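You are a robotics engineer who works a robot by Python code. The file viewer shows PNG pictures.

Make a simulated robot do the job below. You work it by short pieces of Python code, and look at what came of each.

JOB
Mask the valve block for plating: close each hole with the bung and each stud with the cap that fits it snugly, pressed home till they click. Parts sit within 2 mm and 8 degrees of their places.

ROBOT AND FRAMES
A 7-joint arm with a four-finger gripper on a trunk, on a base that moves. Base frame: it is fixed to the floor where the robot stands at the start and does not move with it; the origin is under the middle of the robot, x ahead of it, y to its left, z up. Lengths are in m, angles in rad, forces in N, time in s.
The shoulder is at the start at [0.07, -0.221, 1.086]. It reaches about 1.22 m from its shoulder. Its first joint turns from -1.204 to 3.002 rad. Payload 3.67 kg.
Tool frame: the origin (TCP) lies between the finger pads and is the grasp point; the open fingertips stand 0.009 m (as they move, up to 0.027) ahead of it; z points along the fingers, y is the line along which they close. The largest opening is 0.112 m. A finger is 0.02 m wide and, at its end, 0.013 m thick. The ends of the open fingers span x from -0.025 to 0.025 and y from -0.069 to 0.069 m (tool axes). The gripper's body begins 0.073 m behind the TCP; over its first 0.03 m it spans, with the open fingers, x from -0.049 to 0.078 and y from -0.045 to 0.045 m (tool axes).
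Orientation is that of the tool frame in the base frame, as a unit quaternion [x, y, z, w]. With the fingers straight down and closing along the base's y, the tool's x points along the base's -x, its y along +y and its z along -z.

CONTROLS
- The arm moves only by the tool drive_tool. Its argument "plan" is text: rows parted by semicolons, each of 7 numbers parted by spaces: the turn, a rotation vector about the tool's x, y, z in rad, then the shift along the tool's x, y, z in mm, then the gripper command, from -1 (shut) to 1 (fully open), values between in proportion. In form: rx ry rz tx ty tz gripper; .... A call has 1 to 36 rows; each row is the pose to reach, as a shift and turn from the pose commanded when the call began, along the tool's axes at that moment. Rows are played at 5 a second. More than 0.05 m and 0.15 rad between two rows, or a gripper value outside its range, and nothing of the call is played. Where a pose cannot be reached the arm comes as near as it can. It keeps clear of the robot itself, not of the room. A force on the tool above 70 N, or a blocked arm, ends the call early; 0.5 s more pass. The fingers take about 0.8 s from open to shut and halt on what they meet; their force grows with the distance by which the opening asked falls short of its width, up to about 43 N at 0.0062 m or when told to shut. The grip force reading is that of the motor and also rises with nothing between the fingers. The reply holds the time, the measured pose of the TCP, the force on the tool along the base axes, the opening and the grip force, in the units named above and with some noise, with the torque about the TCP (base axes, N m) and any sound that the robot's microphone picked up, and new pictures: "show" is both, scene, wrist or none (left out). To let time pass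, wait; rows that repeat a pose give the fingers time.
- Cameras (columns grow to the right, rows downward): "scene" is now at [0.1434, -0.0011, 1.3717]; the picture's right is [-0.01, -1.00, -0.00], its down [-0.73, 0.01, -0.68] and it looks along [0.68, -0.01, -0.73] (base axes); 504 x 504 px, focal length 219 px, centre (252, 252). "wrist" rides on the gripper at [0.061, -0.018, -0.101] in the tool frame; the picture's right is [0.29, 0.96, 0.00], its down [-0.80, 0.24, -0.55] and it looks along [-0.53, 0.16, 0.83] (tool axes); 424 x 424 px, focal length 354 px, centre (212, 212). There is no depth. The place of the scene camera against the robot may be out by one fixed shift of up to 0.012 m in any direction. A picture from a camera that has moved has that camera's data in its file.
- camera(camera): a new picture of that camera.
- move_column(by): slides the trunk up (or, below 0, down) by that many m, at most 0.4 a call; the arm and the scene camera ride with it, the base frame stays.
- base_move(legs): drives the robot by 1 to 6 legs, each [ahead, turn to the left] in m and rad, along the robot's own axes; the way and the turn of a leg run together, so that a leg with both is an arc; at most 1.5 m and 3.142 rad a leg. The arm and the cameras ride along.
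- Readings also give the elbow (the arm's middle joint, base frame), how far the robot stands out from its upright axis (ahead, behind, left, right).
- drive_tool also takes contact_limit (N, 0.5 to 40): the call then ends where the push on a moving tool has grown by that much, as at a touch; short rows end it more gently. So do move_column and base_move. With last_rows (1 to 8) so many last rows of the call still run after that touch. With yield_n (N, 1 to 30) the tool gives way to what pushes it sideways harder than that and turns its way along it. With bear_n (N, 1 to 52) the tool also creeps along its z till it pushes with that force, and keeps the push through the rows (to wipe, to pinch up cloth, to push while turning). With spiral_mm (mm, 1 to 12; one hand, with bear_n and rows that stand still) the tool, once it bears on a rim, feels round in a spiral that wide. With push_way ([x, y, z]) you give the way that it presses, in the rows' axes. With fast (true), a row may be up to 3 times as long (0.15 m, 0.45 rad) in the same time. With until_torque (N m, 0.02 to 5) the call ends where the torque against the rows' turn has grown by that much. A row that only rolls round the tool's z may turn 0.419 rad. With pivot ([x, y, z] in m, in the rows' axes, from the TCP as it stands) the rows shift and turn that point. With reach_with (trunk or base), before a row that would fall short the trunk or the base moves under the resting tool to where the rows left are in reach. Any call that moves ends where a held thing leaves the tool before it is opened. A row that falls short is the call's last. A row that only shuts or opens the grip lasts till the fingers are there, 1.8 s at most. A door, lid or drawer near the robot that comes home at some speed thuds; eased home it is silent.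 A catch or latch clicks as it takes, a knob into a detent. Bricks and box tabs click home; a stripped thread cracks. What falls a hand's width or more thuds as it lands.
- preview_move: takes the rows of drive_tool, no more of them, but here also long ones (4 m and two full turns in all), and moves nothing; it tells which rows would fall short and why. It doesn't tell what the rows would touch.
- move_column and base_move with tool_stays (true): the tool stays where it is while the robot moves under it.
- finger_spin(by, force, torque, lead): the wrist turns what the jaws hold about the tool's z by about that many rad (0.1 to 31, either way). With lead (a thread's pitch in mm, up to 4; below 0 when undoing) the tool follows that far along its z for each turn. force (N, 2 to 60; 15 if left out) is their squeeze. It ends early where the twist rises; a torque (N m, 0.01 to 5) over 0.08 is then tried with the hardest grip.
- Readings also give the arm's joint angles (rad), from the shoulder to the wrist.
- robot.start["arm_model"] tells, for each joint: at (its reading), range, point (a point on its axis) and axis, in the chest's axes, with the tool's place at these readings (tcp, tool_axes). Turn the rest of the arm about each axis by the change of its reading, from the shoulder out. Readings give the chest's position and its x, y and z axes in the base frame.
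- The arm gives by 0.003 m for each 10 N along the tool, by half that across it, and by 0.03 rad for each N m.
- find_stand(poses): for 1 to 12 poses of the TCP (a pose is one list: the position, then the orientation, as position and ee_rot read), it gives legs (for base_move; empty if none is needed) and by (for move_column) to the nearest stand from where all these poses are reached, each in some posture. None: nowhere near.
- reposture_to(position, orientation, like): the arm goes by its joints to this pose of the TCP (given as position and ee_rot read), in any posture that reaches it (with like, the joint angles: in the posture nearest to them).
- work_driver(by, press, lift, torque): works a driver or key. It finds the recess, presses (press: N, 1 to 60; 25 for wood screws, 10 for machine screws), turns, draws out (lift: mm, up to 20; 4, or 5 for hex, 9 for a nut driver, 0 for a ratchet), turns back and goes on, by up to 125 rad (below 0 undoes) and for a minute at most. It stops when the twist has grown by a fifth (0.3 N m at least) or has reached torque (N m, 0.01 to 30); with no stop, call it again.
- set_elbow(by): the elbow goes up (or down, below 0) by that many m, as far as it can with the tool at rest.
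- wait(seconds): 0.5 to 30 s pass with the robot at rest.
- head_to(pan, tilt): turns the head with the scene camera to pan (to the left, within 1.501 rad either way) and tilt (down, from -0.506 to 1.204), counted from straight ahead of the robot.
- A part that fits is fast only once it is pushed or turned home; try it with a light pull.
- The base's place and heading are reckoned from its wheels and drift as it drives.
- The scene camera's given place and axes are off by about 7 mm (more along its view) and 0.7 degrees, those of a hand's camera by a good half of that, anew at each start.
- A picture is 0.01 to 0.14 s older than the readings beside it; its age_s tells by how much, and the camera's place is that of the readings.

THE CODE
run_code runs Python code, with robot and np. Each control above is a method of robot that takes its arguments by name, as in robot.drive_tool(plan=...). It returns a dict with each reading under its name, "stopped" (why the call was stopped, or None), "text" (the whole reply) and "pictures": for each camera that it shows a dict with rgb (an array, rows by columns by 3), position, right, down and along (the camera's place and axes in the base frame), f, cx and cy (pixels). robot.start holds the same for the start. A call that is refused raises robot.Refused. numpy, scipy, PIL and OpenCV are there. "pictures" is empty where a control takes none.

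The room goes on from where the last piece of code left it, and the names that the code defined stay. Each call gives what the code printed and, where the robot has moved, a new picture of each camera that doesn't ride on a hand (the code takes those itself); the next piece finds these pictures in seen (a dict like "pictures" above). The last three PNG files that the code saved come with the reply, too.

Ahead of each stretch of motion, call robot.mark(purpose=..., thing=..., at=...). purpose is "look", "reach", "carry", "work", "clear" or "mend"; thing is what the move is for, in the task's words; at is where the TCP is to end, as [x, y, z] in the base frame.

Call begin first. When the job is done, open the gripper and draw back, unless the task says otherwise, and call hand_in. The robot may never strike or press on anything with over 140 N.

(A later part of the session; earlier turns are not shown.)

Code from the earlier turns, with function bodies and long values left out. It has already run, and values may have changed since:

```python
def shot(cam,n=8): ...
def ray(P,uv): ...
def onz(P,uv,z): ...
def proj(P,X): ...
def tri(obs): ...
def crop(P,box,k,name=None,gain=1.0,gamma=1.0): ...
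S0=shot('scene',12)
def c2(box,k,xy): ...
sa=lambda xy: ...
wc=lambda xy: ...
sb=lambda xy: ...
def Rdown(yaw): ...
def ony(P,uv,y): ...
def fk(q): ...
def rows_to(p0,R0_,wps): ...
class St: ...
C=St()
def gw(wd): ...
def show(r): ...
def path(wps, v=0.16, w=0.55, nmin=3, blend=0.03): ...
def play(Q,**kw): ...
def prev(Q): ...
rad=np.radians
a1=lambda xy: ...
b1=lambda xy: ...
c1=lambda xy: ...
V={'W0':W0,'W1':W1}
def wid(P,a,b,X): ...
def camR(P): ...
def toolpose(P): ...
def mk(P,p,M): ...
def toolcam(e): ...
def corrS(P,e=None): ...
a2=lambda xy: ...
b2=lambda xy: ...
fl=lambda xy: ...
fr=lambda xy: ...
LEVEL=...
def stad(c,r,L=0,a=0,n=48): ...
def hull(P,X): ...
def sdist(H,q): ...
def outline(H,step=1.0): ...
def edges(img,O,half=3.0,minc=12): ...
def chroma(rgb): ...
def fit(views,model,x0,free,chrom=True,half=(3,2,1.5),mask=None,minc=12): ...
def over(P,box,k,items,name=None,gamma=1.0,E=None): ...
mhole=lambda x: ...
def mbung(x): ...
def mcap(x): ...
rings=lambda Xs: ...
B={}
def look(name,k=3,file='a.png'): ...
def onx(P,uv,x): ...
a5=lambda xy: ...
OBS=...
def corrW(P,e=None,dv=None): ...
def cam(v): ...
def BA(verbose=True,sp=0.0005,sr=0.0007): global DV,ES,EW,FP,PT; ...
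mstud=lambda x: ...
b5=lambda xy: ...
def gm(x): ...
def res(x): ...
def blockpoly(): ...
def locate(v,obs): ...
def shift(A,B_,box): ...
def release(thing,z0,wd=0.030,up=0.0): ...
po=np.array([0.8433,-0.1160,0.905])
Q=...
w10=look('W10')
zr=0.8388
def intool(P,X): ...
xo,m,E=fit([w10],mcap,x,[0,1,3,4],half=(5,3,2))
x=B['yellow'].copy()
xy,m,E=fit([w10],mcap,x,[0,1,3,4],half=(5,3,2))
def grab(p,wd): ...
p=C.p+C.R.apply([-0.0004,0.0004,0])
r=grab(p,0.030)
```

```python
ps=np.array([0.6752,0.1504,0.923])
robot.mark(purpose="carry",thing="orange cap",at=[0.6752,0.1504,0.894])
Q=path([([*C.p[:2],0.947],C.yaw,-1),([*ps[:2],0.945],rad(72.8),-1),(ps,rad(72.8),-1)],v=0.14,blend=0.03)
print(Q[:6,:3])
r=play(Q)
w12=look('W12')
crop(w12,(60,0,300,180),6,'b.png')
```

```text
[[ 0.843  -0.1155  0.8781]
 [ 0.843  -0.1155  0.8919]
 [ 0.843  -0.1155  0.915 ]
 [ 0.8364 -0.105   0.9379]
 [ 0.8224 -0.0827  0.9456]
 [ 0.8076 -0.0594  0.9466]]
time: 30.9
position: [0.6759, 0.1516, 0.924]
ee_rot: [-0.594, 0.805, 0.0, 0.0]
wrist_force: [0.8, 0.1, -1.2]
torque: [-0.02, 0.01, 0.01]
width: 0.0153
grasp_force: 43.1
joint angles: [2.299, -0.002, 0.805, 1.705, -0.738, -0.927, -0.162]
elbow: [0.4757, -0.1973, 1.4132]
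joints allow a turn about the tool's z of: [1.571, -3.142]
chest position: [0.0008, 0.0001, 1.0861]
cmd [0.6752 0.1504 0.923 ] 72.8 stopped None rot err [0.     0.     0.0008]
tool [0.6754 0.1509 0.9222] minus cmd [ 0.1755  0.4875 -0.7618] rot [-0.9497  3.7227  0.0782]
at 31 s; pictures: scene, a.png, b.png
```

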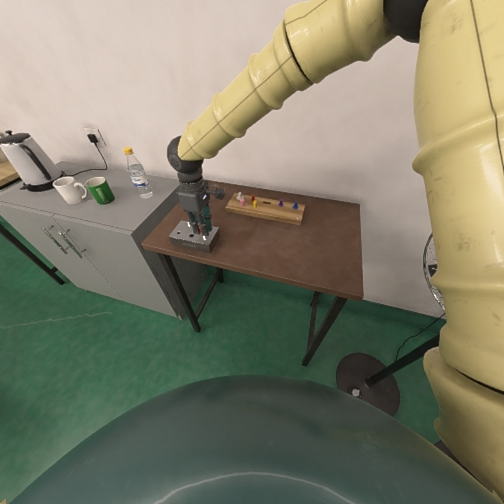

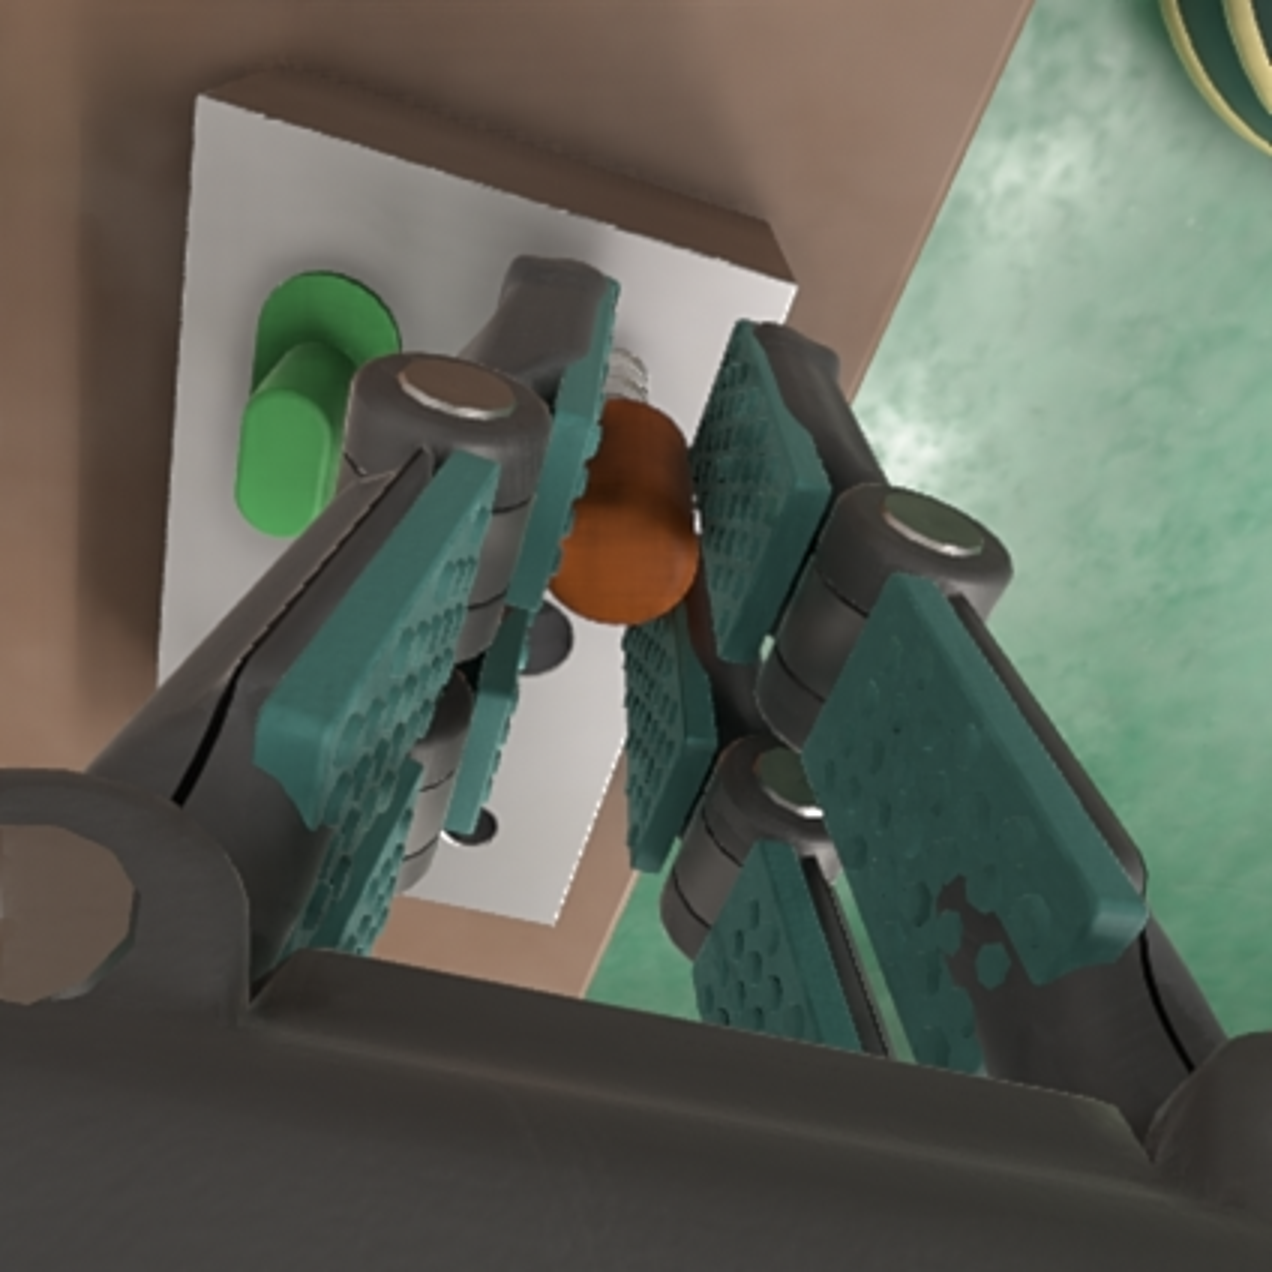

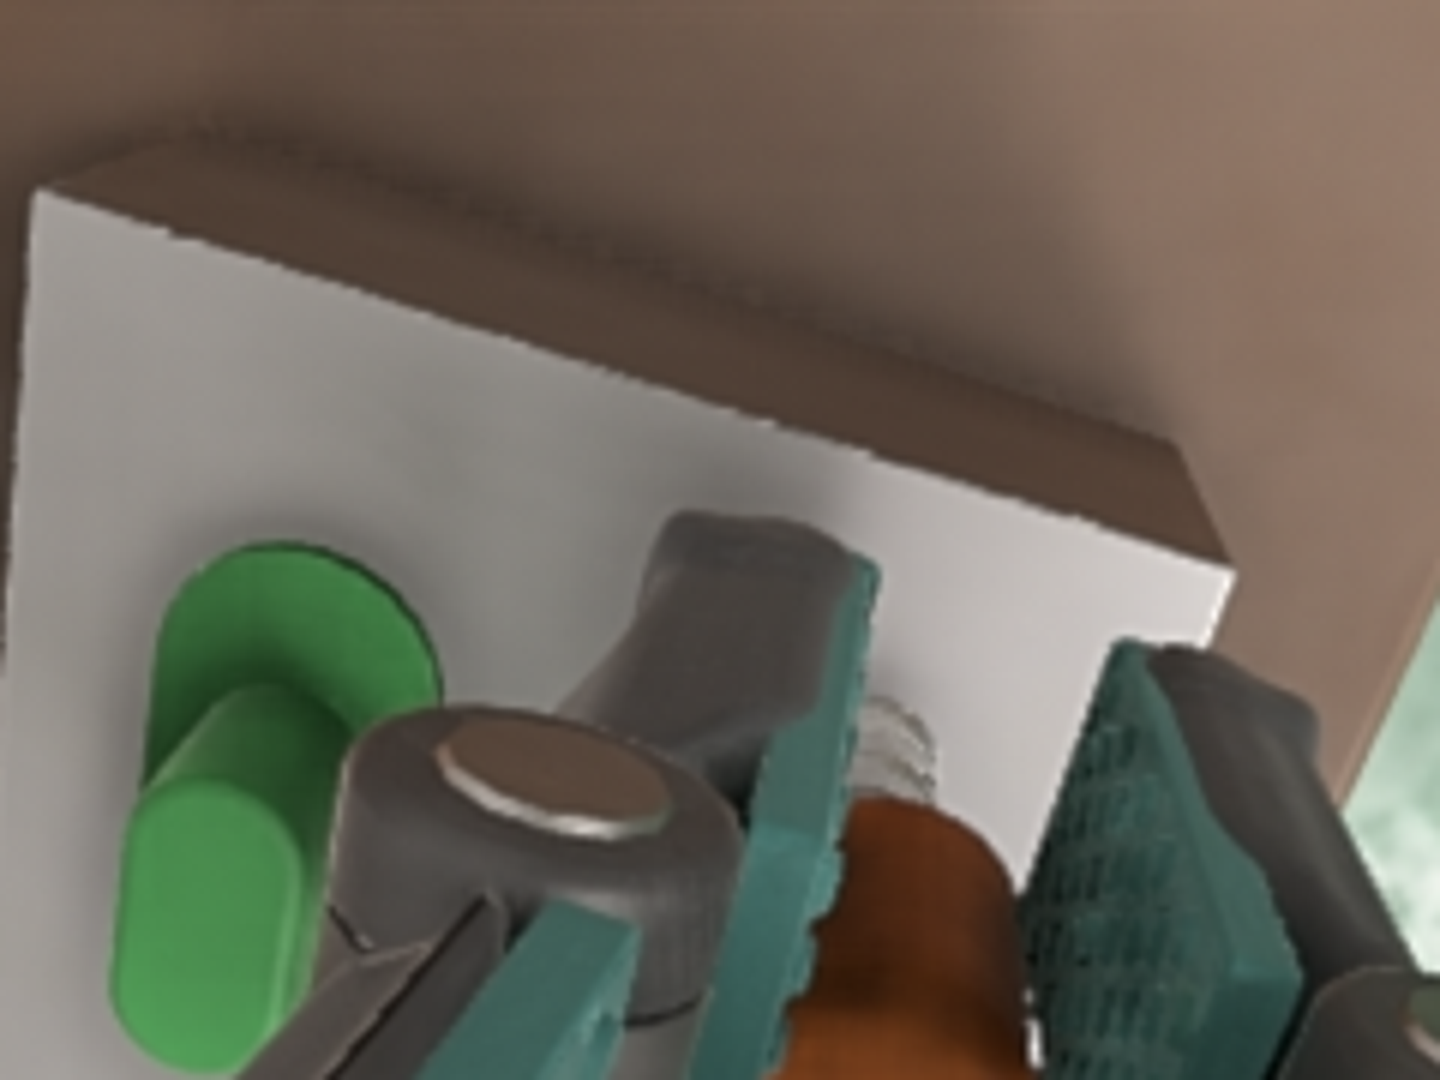

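```python
a12=lambda xy:c2((60,0),6,xy);a6=lambda xy:c2((170,10),6,xy)
OBS+=[('NR','W12',a12((1237,570))),('FR','W12',a12((34,187))),('NL','W12',np.array((554.5,925))/3),('NRb','W12',a12((1174,441))),
('NR','W6',a6((1373,551))),('FR','W6',a6((46,103))),('sB','W6',a6((980,892))),('sS','W6',c2((140,240),16,(388,703)))]
BA(sp=0.0007,sr=0.001)
zb=np.mean([PT[k][2] for k in LEVEL[0]]);tc=toolcam(EW)
w1,w5,w6,w12=[cam(v) for v in('W1','W5','W6','W12')]
mstud=lambda x:[np.r_[stad([x[0],x[1],x[2]],x[3]/2),stad([x[0],x[1],x[4]-.004],x[3]/2),stad([x[0],x[1],x[4]],x[3]/2-.001)]]
SB,m,E=fit([w5,w6],mstud,[*PT['sB'][:2],zb,0.012,PT['sB'][2]],[0,1,3],chrom=False);print('sB',SB*1000,m)
print('stud in tool',intool(w12,PT['sB']),intool(w12,[*SB[:2],SB[4]]))
tc['rgb']=w12['rgb']
mcapT=lambda x:[np.r_[stad([x[0],x[1],x[2]],x[3]/2),stad([x[0],x[1],x[2]-x[4]+.0015],x[3]/2),stad([x[0],x[1],x[2]-x[4]],x[3]/2-.0015)]]
def gapmask(i,e): return (e[:,0]>203-(e[:,1]-133)*0.29)&((e[:,1]<147)|(e[:,1]>197))
xc,m,E=fit([tc],mcapT,[0,0,0.0335,0.0184,0.0277],[0,1,2],mask=gapmask);print('cap in tool',xc*1000,m)
over(tc,(170,100,250,220),10,rings(mcapT(xc))+[(X-w12['tp'])@w12['tR'] for X in rings(mstud(SB))],'a.png',E=E[0],gamma=0.7)
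```

```text
EW [-2.04    2.2238 -0.4562 -1.9457 -1.5497 -2.6343] sd [0.5634 0.3406 0.9237 2.1006 2.365  1.4351]
ES [-4.5733  0.6945  5.5781  5.1505  7.6236 -7.417 ] FP [24.9164  5.1425 55.9885  9.0092] cost 22.763277303309803
W0 [ 0.15  0.09  0.26  0.3  -0.15 -0.01]
W1 [ 0.23  0.66 -0.45 -0.31  0.06 -0.25]
W12 [-1.52  0.3   0.57 -0.07 -0.03  0.58]
W2 [ 0.29  0.    0.24  0.13 -0.04  0.03]
W3 [-0.34  0.52  0.16 -0.05 -0.05  0.02]
W4 [ 0.08 -0.33 -0.34 -0.04  0.01 -0.02]
W5 [ 1.09 -0.51 -0.07  0.13  0.12 -0.33]
W6 [-0.22 -0.77 -0.39  0.02 -0.15  0.12]
NL [0.6905 0.2794 0.8592] [0.6 0.8 1.2] W0:-0.1,0.0 W1:-0.9,0.6 S0:-0.2,-0.8 W12:0.8,-0.0
NR [0.6465 0.136  0.8592] [0.5 0.6 1.1] W0:0.2,0.6 W1:0.1,1.2 S0:0.0,-0.5 W5:0.2,-0.7 W12:0.8,0.1 W6:-0.4,-0.1
FR [0.7325 0.1093 0.8593] [0.5 0.6 1.2] W0:1.0,0.7 W1:0.8,-0.1 S0:-0.7,0.3 W5:0.2,-0.6 W12:-0.4,0.2 W6:0.0,-0.0
FL [0.7769 0.2528 0.8595] [0.8 0.8 1.2] W0:0.7,-0.7 W1:-0.6,-0.1 S0:-0.2,0.1
hs [0.7073 0.2478 0.8594] [0.6 0.8 1.2] W0:0.3,0.1 W1:-0.1,-0.2 S0:0.1,-0.4
hb [0.6926 0.1999 0.8594] [0.6 0.7 1.2] W0:0.4,-0.2 W1:-0.2,-0.1 S0:-0.1,-0.2
slot [0.7225 0.1537 0.8592] [0.6 0.6 1.2] W0:-0.5,-0.4 W1:0.1,0.5 S0:0.3,-0.2
NRb [0.6471 0.1357 0.8172] [0.5 0.6 1.3] W0:-0.9,-0.8 W1:-0.4,-0.8 S0:0.1,0.3 W5:0.3,1.3 W12:-0.6,-0.1
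sB [0.6754 0.1507 0.8797] [0.5 0.6 1.1] W0:-1.0,-0.2 W1:0.7,-0.0 W5:-0.9,0.3 W6:0.4,-0.1
sS [0.7434 0.2152 0.88  ] [0.5 0.8 1.2] W0:0.1,-0.2 W1:-0.2,-0.1 W6:0.0,0.1
tc [0.6993 0.3914 0.8176] [0.9 1.2 1.7] S0:0.0,1.3 W0:0.0,2.5 W1:0.5,-1.0
purpleT [ 0.891  -0.1308  0.8624] [0.5 0.8 1.7] S0:-0.1,0.3 W2:-0.0,-0.0
orangeT [ 0.8435 -0.1161  0.8647] [0.6 0.8 1.8] S0:0.1,0.0 W2:-0.0,0.0
greenT [ 0.9094 -0.0743  0.8623] [0.5 0.9 1.7] S0:0.2,0.3 W2:-0.2,-0.1 W3:0.1,0.1
redT [ 0.9281 -0.0171  0.8624] [0.5 1.3 1.7] S0:-0.0,0.2 W2:0.1,0.0 W3:-0.0,0.1 W4:-0.0,-0.1
whiteT [0.9474 0.0383 0.8623] [0.7 1.7 1.7] S0:0.5,0.5 W2:-0.2,-0.2 W3:0.1,0.3
yellowT [ 0.8822 -0.0238  0.8648] [0.5 1.3 1.8] S0:-0.3,0.2 W2:-0.0,-0.0
pinkT [0.8939 0.0276 0.8647] [0.6 1.6 1.8] S0:0.2,-0.2 W2:0.0,0.0
cNL [0.8813 0.0983 0.8384] [0.7 1.9 1.9] S0:-0.2,0.1 W2:-0.0,-0.1
cFL [0.9863 0.0637 0.8383] [1.  1.7 1.9] S0:0.1,-0.3 W2:0.0,0.0
screw [0.8913 0.0805 0.8385] [0.6 1.8 1.8] S0:0.2,-0.8 W2:0.3,0.5 W3:-0.2,-0.4
sB [675.0135 151.1727 859.3188  11.7536 879.6741] 0.18842267460244622
stud in tool [-0.0994 -1.7537 43.1334] [-0.414  -1.2551 43.1343]
cap in tool [-0.7302  0.1417 33.7371 18.4    27.7   ] 0.1283512447495454
at 31 s; pictures: a.png
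```

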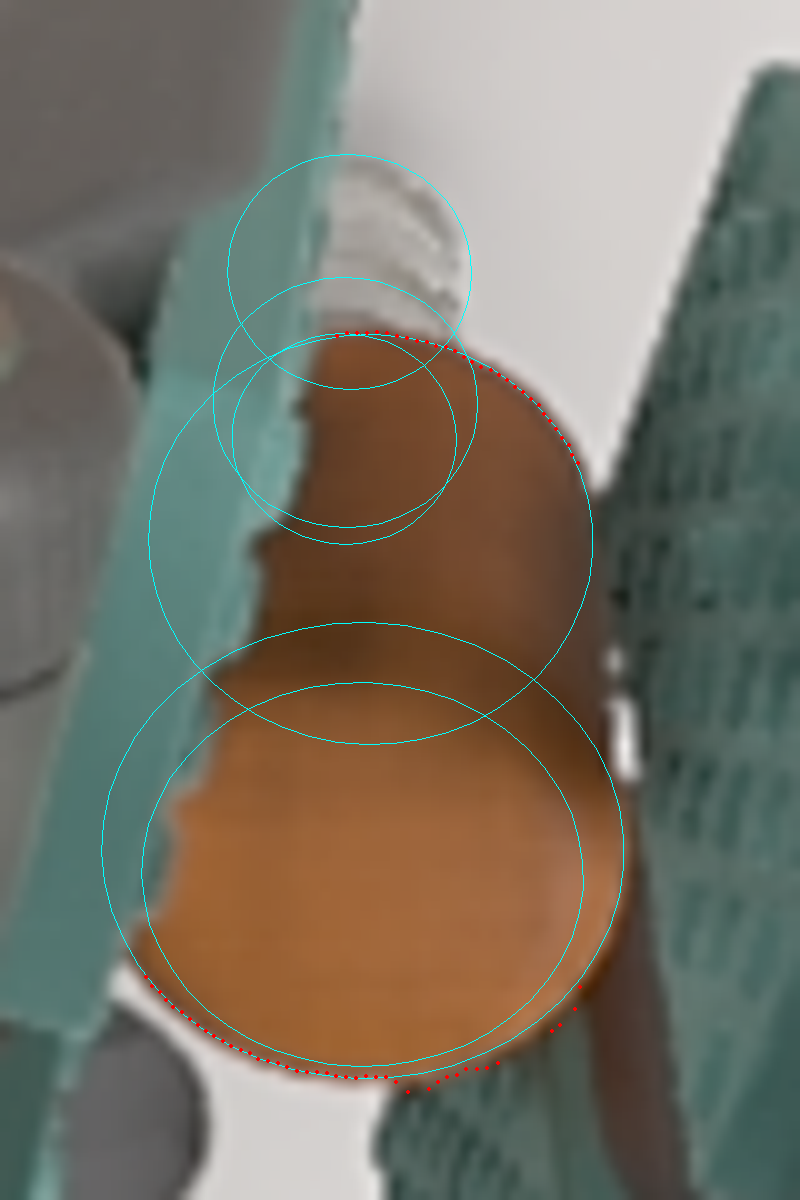

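```python
def lower(dxy,zmid,zend,lim=6):
    p=C.p+C.R.apply([dxy[0]/1000,dxy[1]/1000,0])
    r=play(path([([*p[:2],zmid],C.yaw,-1),([*p[:2],zend],C.yaw,-1)],v=0.02,blend=0.0015),contact_limit=lim)
    if r['stopped']: C.p[2]=r['position'][2]
    return r
r=lower((0,-1.4),0.918,0.891)
w13=look('W13')
```

```text
time: 33.5
position: [0.6764, 0.1509, 0.894]
ee_rot: [-0.594, 0.805, 0.0, 0.0]
wrist_force: [0.1, -0.3, 5.9]
torque: [-0.03, -0.03, -0.01]
width: 0.0153
grasp_force: 42.5
joint angles: [2.264, -0.014, 0.785, 1.707, -0.764, -0.89, -0.148]
elbow: [0.4873, -0.1871, 1.3993]
joints allow a turn about the tool's z of: [1.571, -3.142]
chest position: [0.0005, 0.0, 1.0856]
cmd [0.6765 0.15   0.891 ] 72.8 stopped None rot err [0.     0.     0.0008]
tool [0.6768 0.1498 0.8931] minus cmd [ 0.2237 -0.2068  2.071 ] rot [-2.0074  2.6571 -2.7221]
at 34 s; pictures: scene, a.png
```

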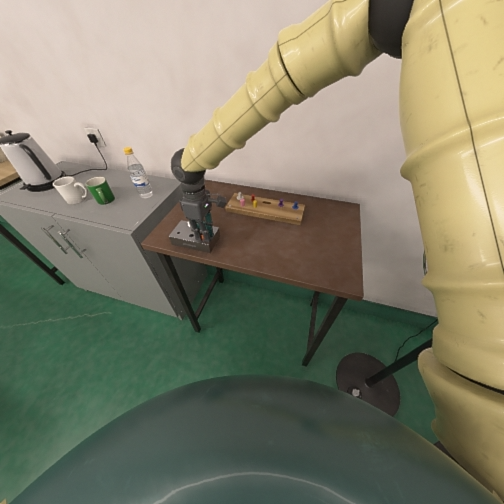

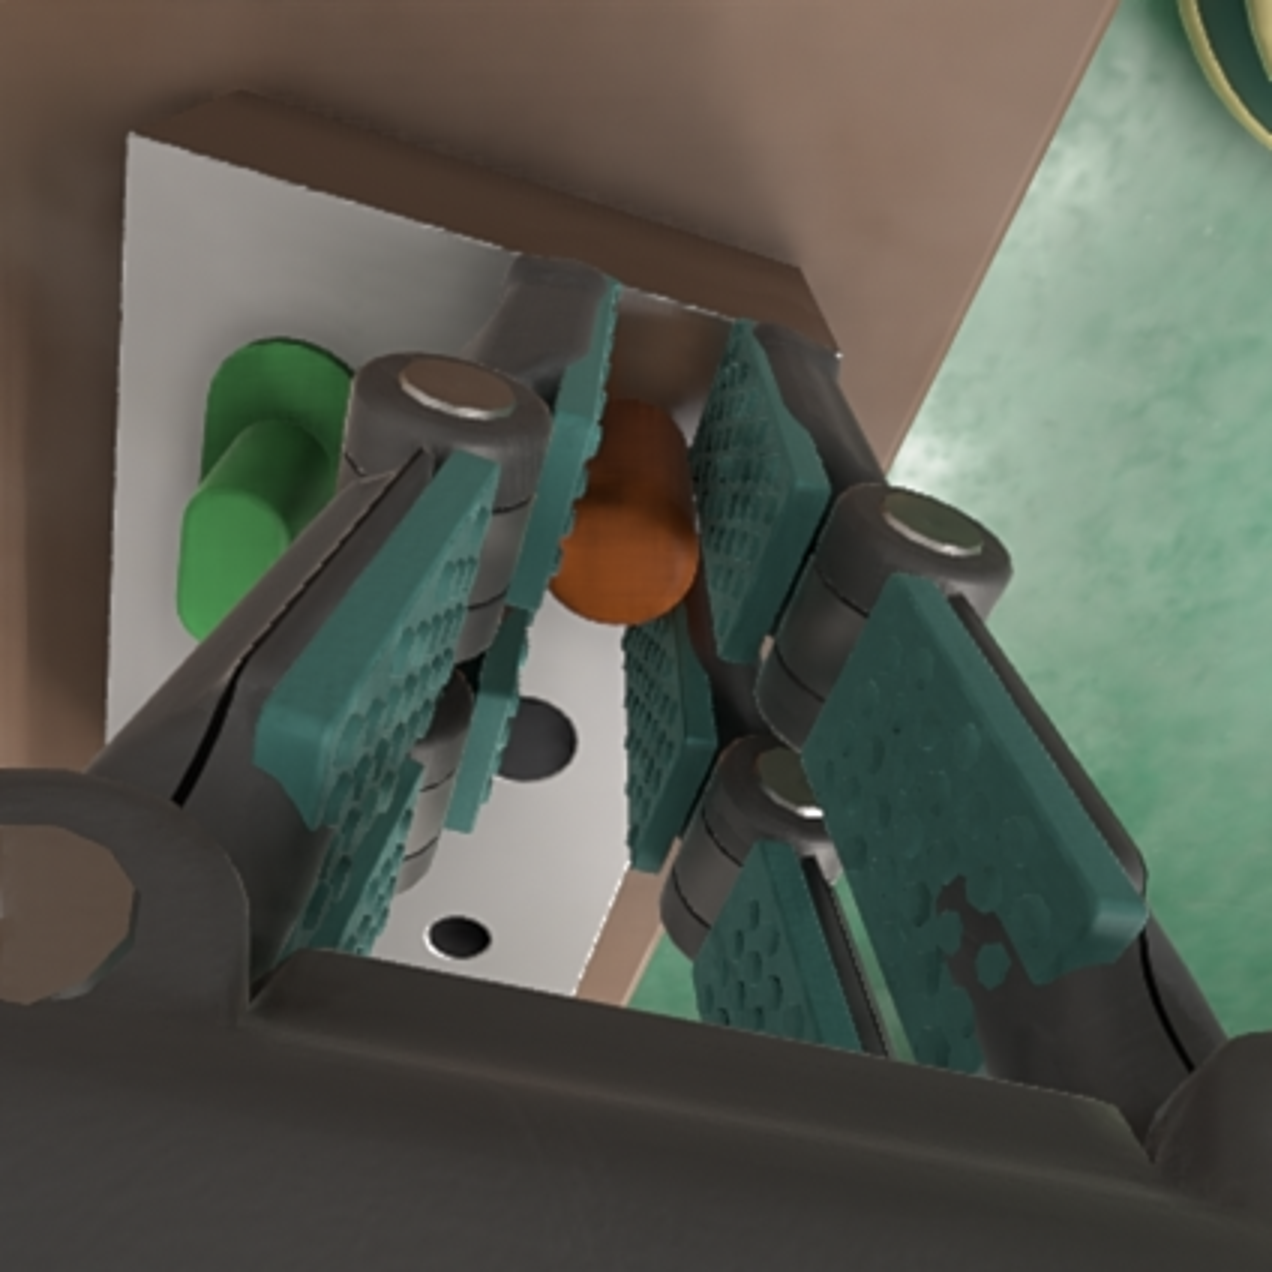

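```python
robot.mark(purpose="work",thing="orange cap",at=[float(C.p[0]),float(C.p[1]),0.893])
r=play(path([(C.p+[0,0,-0.009],C.yaw,-1)],v=0.015),contact_limit=25)
w14=look('W14',file=None);print(shift(w13,w14,(135,298,170,322)),shift(w13,w14,(190,195,215,215)))
```

```text
time: 35.2
position: [0.6764, 0.1527, 0.8937]
ee_rot: [-0.593, 0.805, -0.002, 0.0]
wrist_force: [-0.6, -1.4, 22.8]
torque: [-0.1, 0.01, -0.01]
width: 0.0153
grasp_force: 42.9
joint angles: [2.265, -0.019, 0.782, 1.707, -0.766, -0.885, -0.147]
elbow: [0.4879, -0.1865, 1.3982]
joints allow a turn about the tool's z of: [1.571, -3.142]
chest position: [-0.0008, -0.0001, 1.0853]
heard: snap
cmd [0.6765 0.15   0.882 ] 72.8 stopped None rot err [-0.0032 -0.0024 -0.0008]
tool [0.6764 0.1508 0.8923] minus cmd [-0.1198  0.8618 10.2909] rot [-3.3163 -2.2778 -0.4829]
[-0.6828  1.3927] [-0.0659  0.0885]
at 35 s; pictures: scene
```

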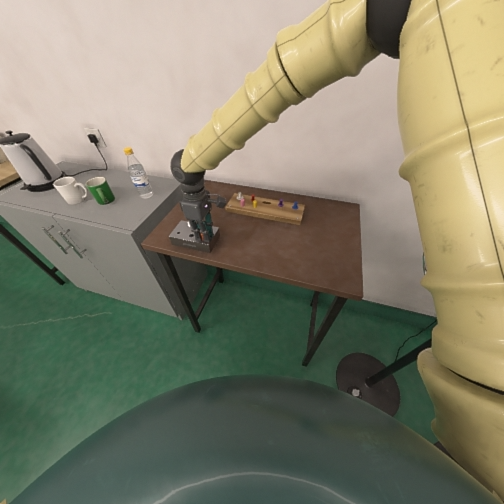

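```python
def pull(z):
    Q=path([([*C.p[:2],z],C.yaw,-1)],v=0.03);return play(np.r_[Q,Q[-1:],Q[-1:]])
r=pull(0.8955)
w15=look('W15',file=None);print(shift(w14,w15,(135,298,170,322)),shift(w14,w15,(30,35,60,60)),shift(w14,w15,(190,195,215,215)))
# blue bung from the scene picture, relative to purple
s0=corrS(S0)
pb=onz(s0,sb((1208,437)),0.840)-onz(s0,sb((975,400)),0.840)+[*PT['purpleT'][:2],0.84];print(pb,2*PT['purpleT']-PT['greenT'],onz(s0,sb((1219,355)),0.8624))
```

```text
time: 36.7
position: [0.6765, 0.1528, 0.8937]
ee_rot: [-0.593, 0.805, -0.002, -0.001]
wrist_force: [-3.1, -0.3, -7.1]
mean force: [-3.37, 0.91, -6.91]
torque: [-0.02, -0.07, 0.02]
width: 0.0153
grasp_force: 42.9
joint angles: [2.269, -0.019, 0.782, 1.709, -0.763, -0.885, -0.148]
elbow: [0.4848, -0.1844, 1.403]
joints allow a turn about the tool's z of: [1.571, -3.142]
chest position: [-0.0003, -0.0, 1.0864]
cmd [0.6765 0.15   0.8955] 72.8 stopped None rot err [-0.0044 -0.0008 -0.0008]
tool [0.6762 0.1511 0.8924] minus cmd [-0.304   1.1155 -3.0773] rot [-2.7973 -0.7799  1.6066]
[-0.2954  0.3531] [ 0.0158 -0.1019] [-0.0058 -0.0396]
[ 0.8737 -0.1882  0.84  ] [ 0.8725 -0.1874  0.8624] [ 0.8733 -0.1881  0.8624]
at 37 s; pictures: scene
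```

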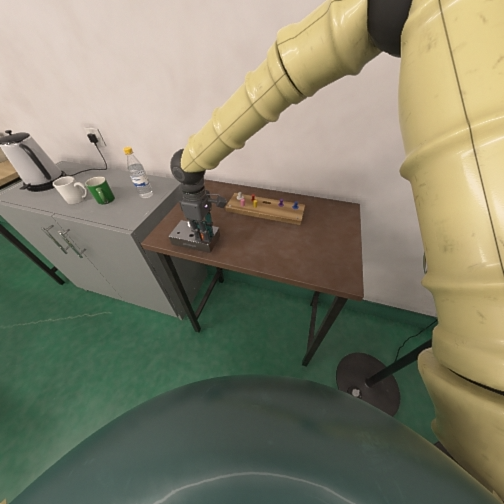

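```python
r=release("orange cap",0.8935)
assert r['width']>0.026
po=np.array([0.8728,-0.1872,0.902])
robot.mark(purpose="reach",thing="blue bung",at=[0.8728,-0.1872,0.872])
Q=path([([*C.p[:2],0.948],C.yaw,gw(.030)),([*po[:2],0.932],rad(72.5),gw(.034)),(po,rad(72.5),gw(.034))],v=0.16,blend=0.02)
print(Q[:6,:3],Q[-6:,:3])
r=play(Q)
w16=look('W16')
xb,m,E=fit([w16],mbung,[0.8733,-0.188,zr,0.0257,0,0,0.8624,0.013,0],[0,1,3],half=(6,3,2));print(xb*1000,m,intool(w16,[*xb[:2],0.852]))
over(w16,(150,70,270,190),10,rings(mbung(xb)),'b.png',E=E[0],gamma=0.8)
```

```text
time: 37.4
position: [0.6779, 0.1495, 0.8932]
ee_rot: [-0.594, 0.805, 0.001, 0.001]
wrist_force: [-0.2, -0.2, -0.9]
torque: [-0.07, -0.03, -0.03]
width: 0.0302
grasp_force: 0.0
joint angles: [2.267, -0.014, 0.782, 1.709, -0.763, -0.881, -0.154]
elbow: [0.4827, -0.1899, 1.401]
joints allow a turn about the tool's z of: [1.571, -3.142]
chest position: [-0.0004, -0.0, 1.0865]
cmd [0.6765 0.15   0.8935] 72.8 stopped None rot err [ 0.0028 -0.0004  0.0008]
[[0.6765 0.15   0.8986]
 [0.6765 0.15   0.9138]
 [0.6784 0.1468 0.9382]
 [0.6927 0.1221 0.9465]
 [0.708  0.0959 0.9454]
 [0.7233 0.0696 0.9442]] [[ 0.8303 -0.1142  0.9355]
 [ 0.8456 -0.1404  0.9342]
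 [ 0.8608 -0.1667  0.9322]
 [ 0.8721 -0.186   0.922 ]
 [ 0.8728 -0.1872  0.9071]
 [ 0.8728 -0.1872  0.902 ]]
time: 42.1
position: [0.8719, -0.1874, 0.9023]
ee_rot: [-0.59, 0.807, 0.001, 0.002]
wrist_force: [0.5, -0.1, 0.6]
torque: [-0.02, -0.01, 0.0]
width: 0.0333
grasp_force: 0.0
joint angles: [2.155, 0.396, 0.628, 1.433, -0.852, -1.072, -0.682]
elbow: [0.4938, -0.4031, 1.3292]
joints allow a turn about the tool's z of: [4.538, -2.443]
chest position: [0.0, 0.0001, 1.0859]
cmd [ 0.8728 -0.1872  0.902 ] 72.5 stopped None rot err [ 0.004  -0.002  -0.0028]
tool [ 0.8706 -0.1879  0.9021] minus cmd [-2.2091 -0.7165  0.0675] rot [ 1.0378 -1.3781 -0.9686]
[ 872.1041 -189.194   838.8      25.4755    0.        0.      862.4      13.        0.    ] 0.20508582058587876 [ 0.8319 -1.7779 50.0682]
at 42 s; pictures: scene, a.png, b.png
```

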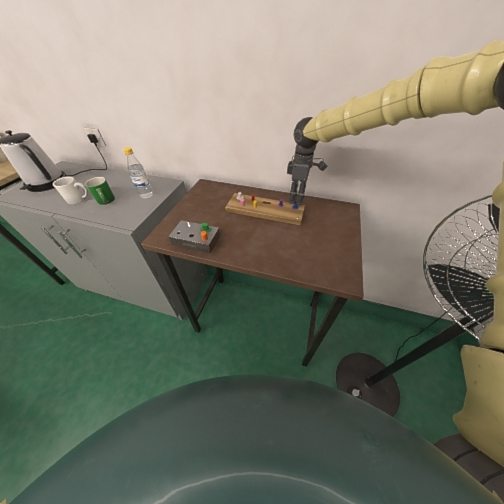

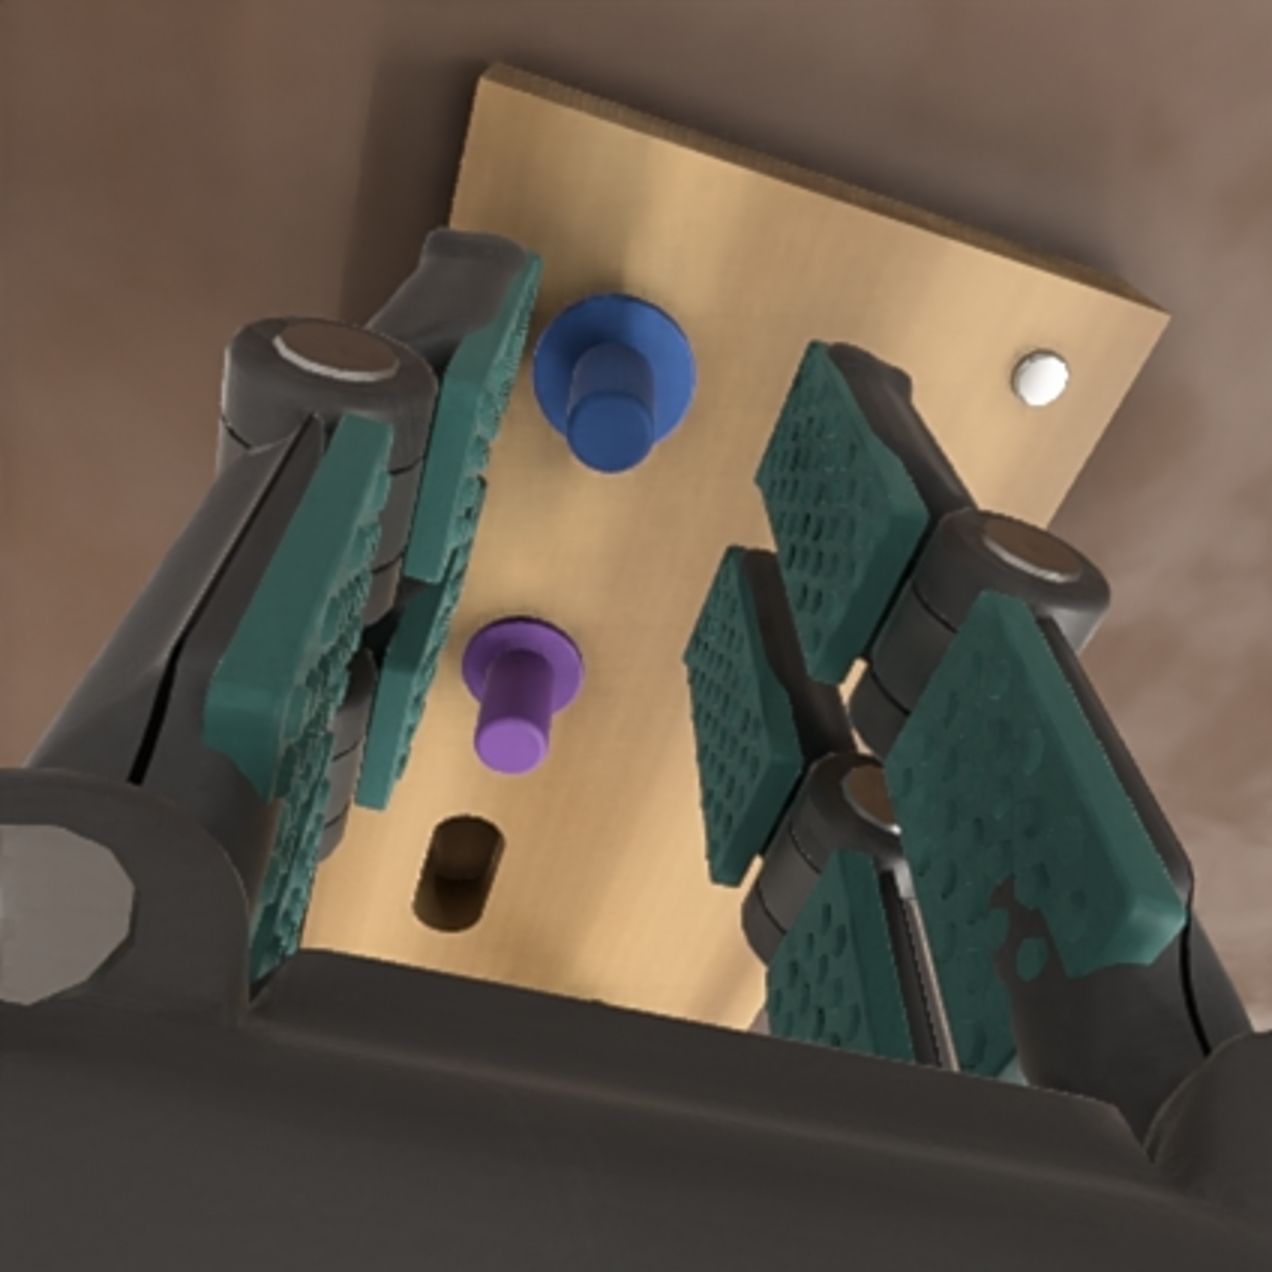

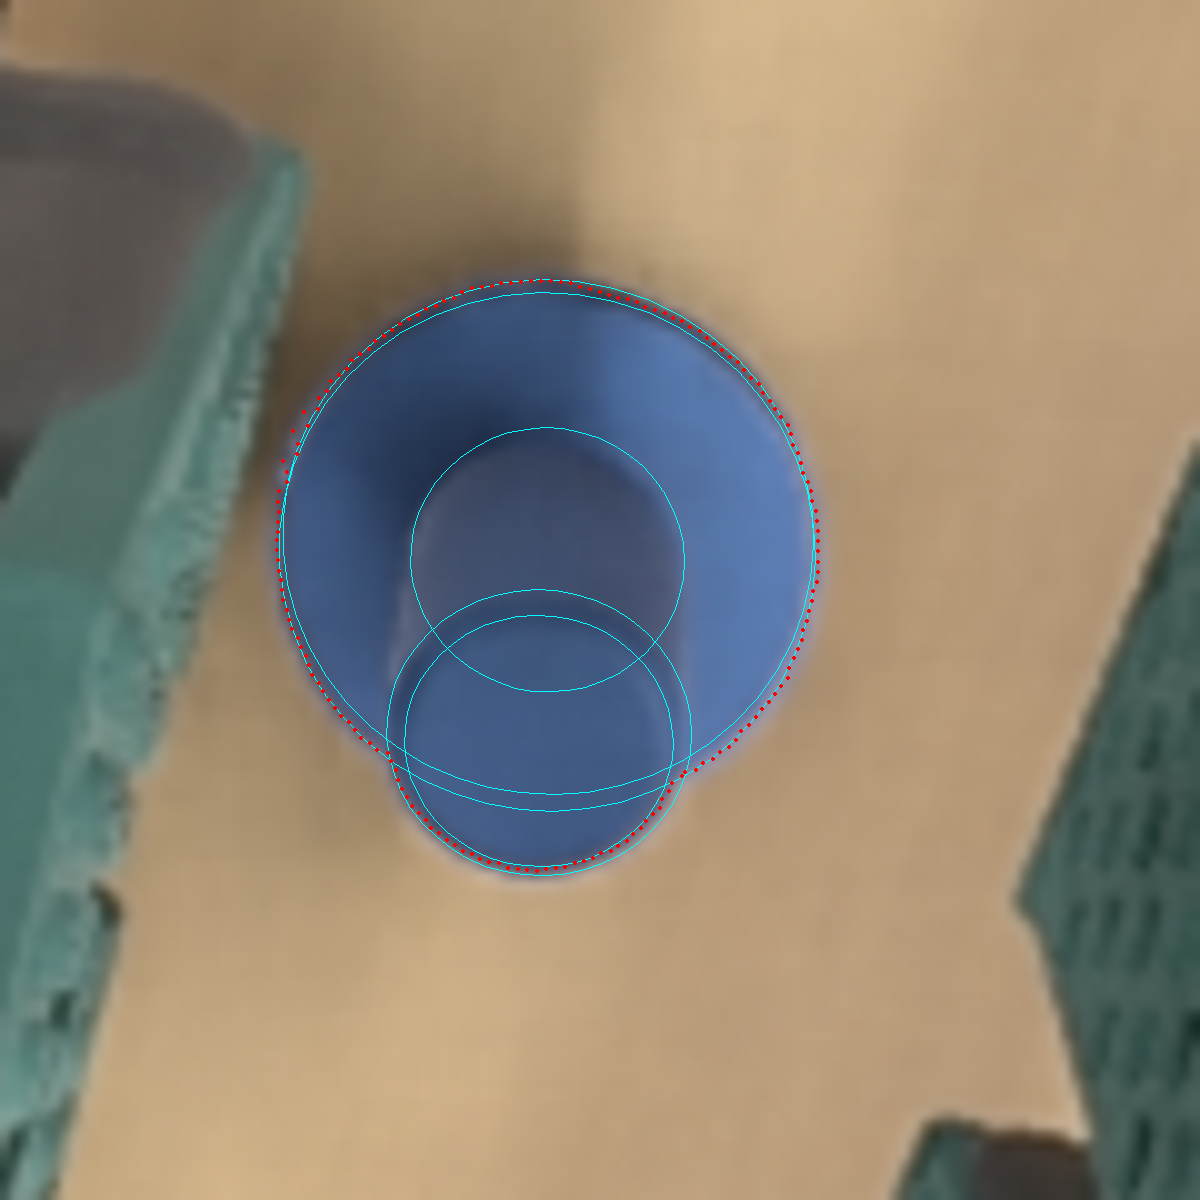

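```python
w11=cam('W11')
for ch in (True,False):
    x,m,E=fit([w11],mbung,[*PT['purpleT'][:2],zr-.001,0.0225,0,0,0.8614,0.013,0],[0,1,3,6,7],half=(6,3,2),chrom=ch);print(x*1000,m)
    x,m,E=fit([w16],mbung,[0.89,-0.132,zr,0.0225,0,0,0.8624,0.013,0],[0,1,3,6,7],half=(6,3,2),chrom=ch);print(x*1000,m)
    x,m,E=fit([w16],mbung,xb,[0,1,3,6,7],half=(3,2),chrom=ch);print(x*1000,m,intool(w16,[*x[:2],0.852]))
tc['rgb']=V['W12']['rgb']
pad=lambda s,wd,x0,x1:np.array([[x0,s*wd/2,.027],[x1,s*wd/2,.027],[x1,s*wd/2,-.02],[x0,s*wd/2,-.02]])
over(tc,(150,80,290,300),6,[pad(s,.0153,a,b) for s in(-1,1) for a,b in((.0051,.025),(-.0051,-.025))],'a.png',gamma=0.7)
```

```text
[ 891.661  -130.8585  837.8      22.5934    0.        0.      861.7925   12.6179    0.    ] 0.15568821371171282
[ 890.6713 -131.8408  838.8      22.3677    0.        0.      863.0026   12.4017    0.    ] 0.13232988342343788
[ 872.1636 -189.1197  838.8      25.5064    0.        0.      862.14     12.5205    0.    ] 0.16514653517498346 [ 0.7431 -1.8122 50.0684]
[ 891.5826 -130.9785  837.8      22.6722    0.        0.      862.0804   12.6875    0.    ] 0.12661557814038105
[ 890.7755 -132.2151  838.8      22.5505    0.        0.      863.1872   12.7261    0.    ] 0.08410751604074562
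[ 872.198  -189.2447  838.8      25.6365    0.        0.      863.1322   12.42      0.    ] 0.14172139741077672 [ 0.8519 -1.8827 50.0683]
at 42 s; pictures: a.png
```

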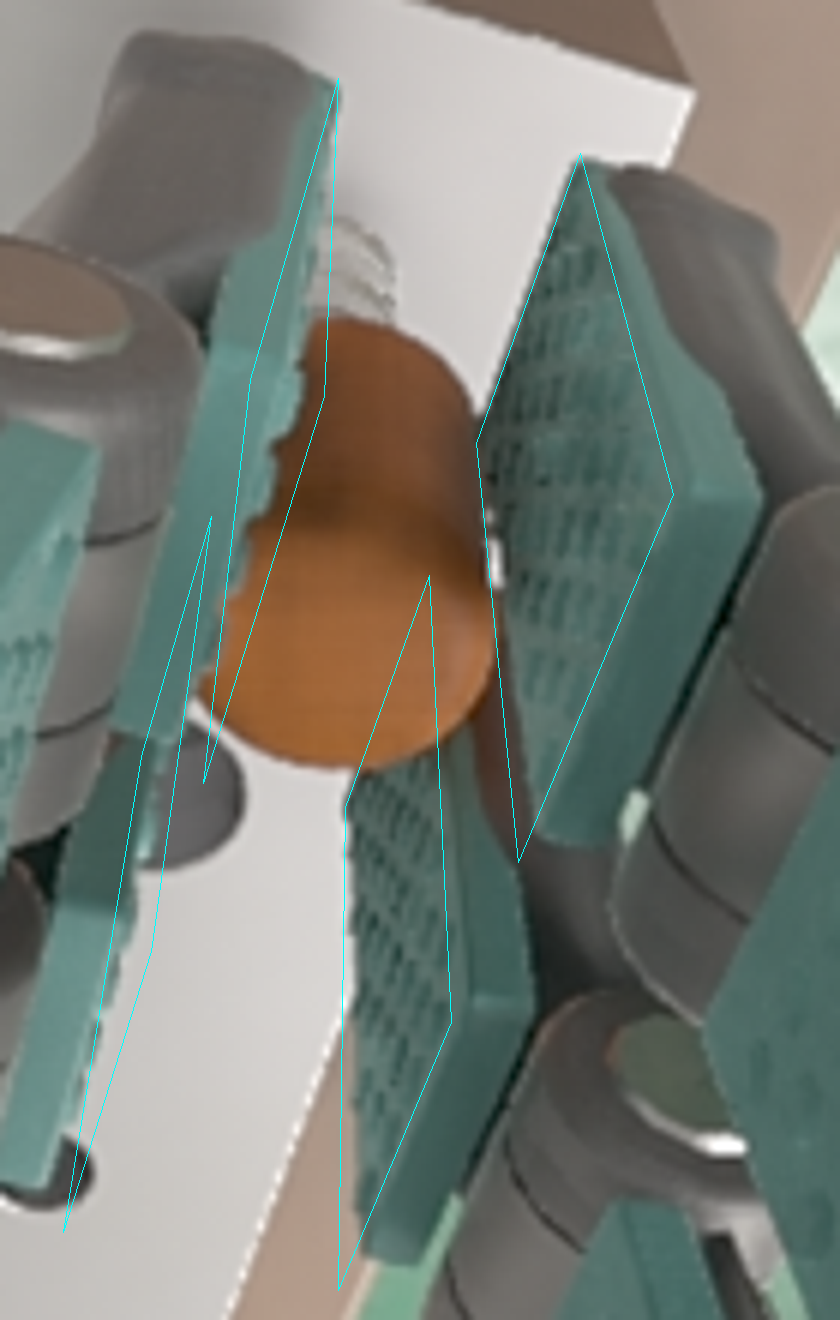

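```python
p=C.p+C.R.apply([0.0009,-0.0018,0]);p[2]=0.8715
r=grab(p,0.026)
w17=look('W17')
```

```text
time: 43.9
position: [0.8745, -0.1888, 0.8717]
ee_rot: [-0.59, 0.807, 0.001, 0.001]
wrist_force: [-0.8, 0.9, -0.1]
torque: [0.03, 0.02, 0.01]
width: 0.0074
grasp_force: 42.9
joint angles: [2.117, 0.394, 0.625, 1.424, -0.867, -1.044, -0.679]
elbow: [0.5049, -0.4013, 1.3113]
joints allow a turn about the tool's z of: [4.538, -2.443]
chest position: [-0.0004, -0.0005, 1.0864]
cmd [ 0.8742 -0.1886  0.8715] 72.5 stopped None rot err [ 0.0028 -0.0004 -0.0028]
tool [ 0.8754 -0.188   0.8716] minus cmd [1.174  0.5717 0.0519] rot [ 3.9242 -1.1922 -3.2834]
at 44 s; pictures: scene, a.png
```

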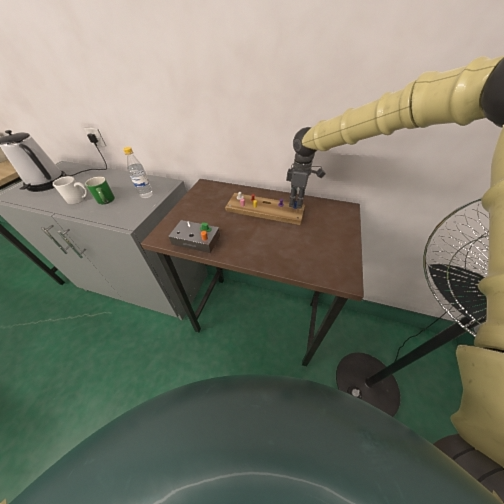

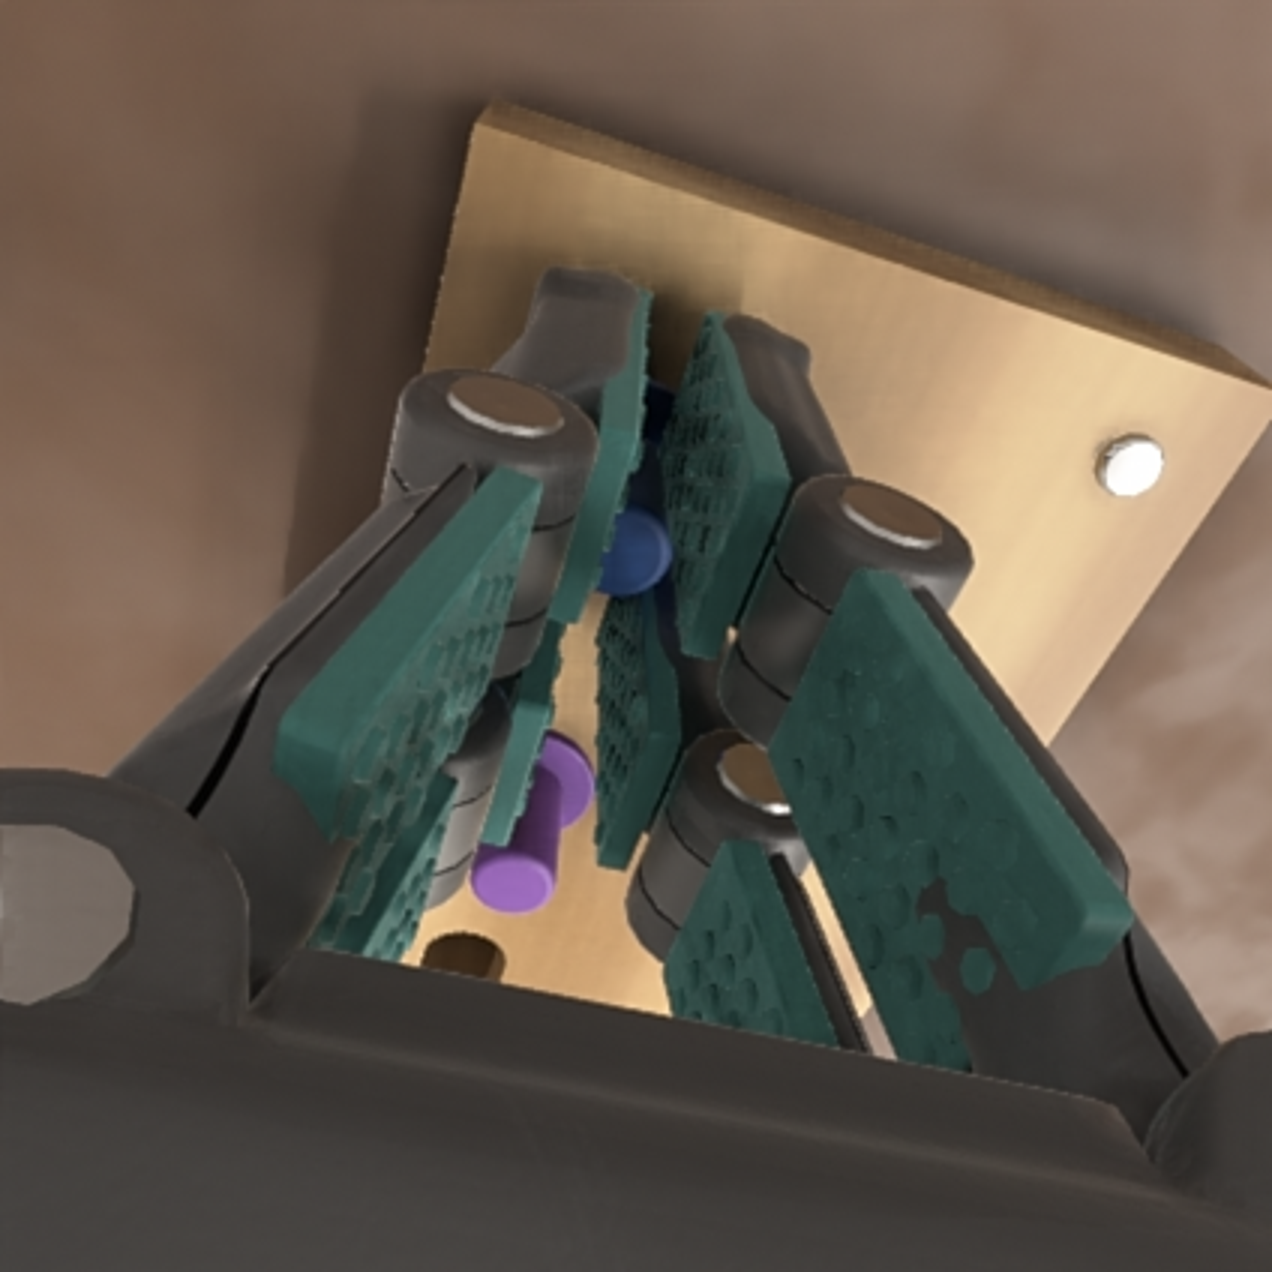

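```python
ps=np.array([0.6938,0.2000,0.920])
robot.mark(purpose="carry",thing="blue bung",at=[0.6938,0.2,0.893])
Q=path([([*C.p[:2],0.955],C.yaw,-1),([*ps[:2],0.958],rad(72.8),-1),(ps,rad(72.8),-1)],v=0.15,blend=0.03)
print(Q[:6,:3],Q[-6:,:3])
r=play(Q)
w18=look('W18')
```

```text
[[ 0.8742 -0.1886  0.8763]
 [ 0.8742 -0.1886  0.8909]
 [ 0.8742 -0.1886  0.9151]
 [ 0.8712 -0.1821  0.9422]
 [ 0.8601 -0.1581  0.9533]
 [ 0.8479 -0.1319  0.9554]] [[0.7255 0.1318 0.9575]
 [0.7132 0.1581 0.9574]
 [0.7011 0.1842 0.9538]
 [0.6938 0.2    0.9394]
 [0.6938 0.2    0.9248]
 [0.6938 0.2    0.92  ]]
time: 48.5
position: [0.6927, 0.2013, 0.9206]
ee_rot: [-0.594, 0.805, 0.0, 0.001]
wrist_force: [-0.1, 0.5, -0.1]
torque: [0.0, 0.01, 0.01]
width: 0.0066
grasp_force: 43.0
joint angles: [2.255, -0.08, 0.826, 1.583, -0.712, -0.962, -0.173]
elbow: [0.4861, -0.1517, 1.3957]
joints allow a turn about the tool's z of: [1.396, -3.142]
chest position: [-0.001, -0.0008, 1.0868]
cmd [0.6938 0.2    0.92  ] 72.8 stopped None rot err [ 0.0012 -0.0016  0.0008]
tool [0.6928 0.2028 0.9196] minus cmd [-1.0202  2.7758 -0.4394] rot [ 0.9076 -3.8337  1.003 ]
at 49 s; pictures: scene, a.png
```

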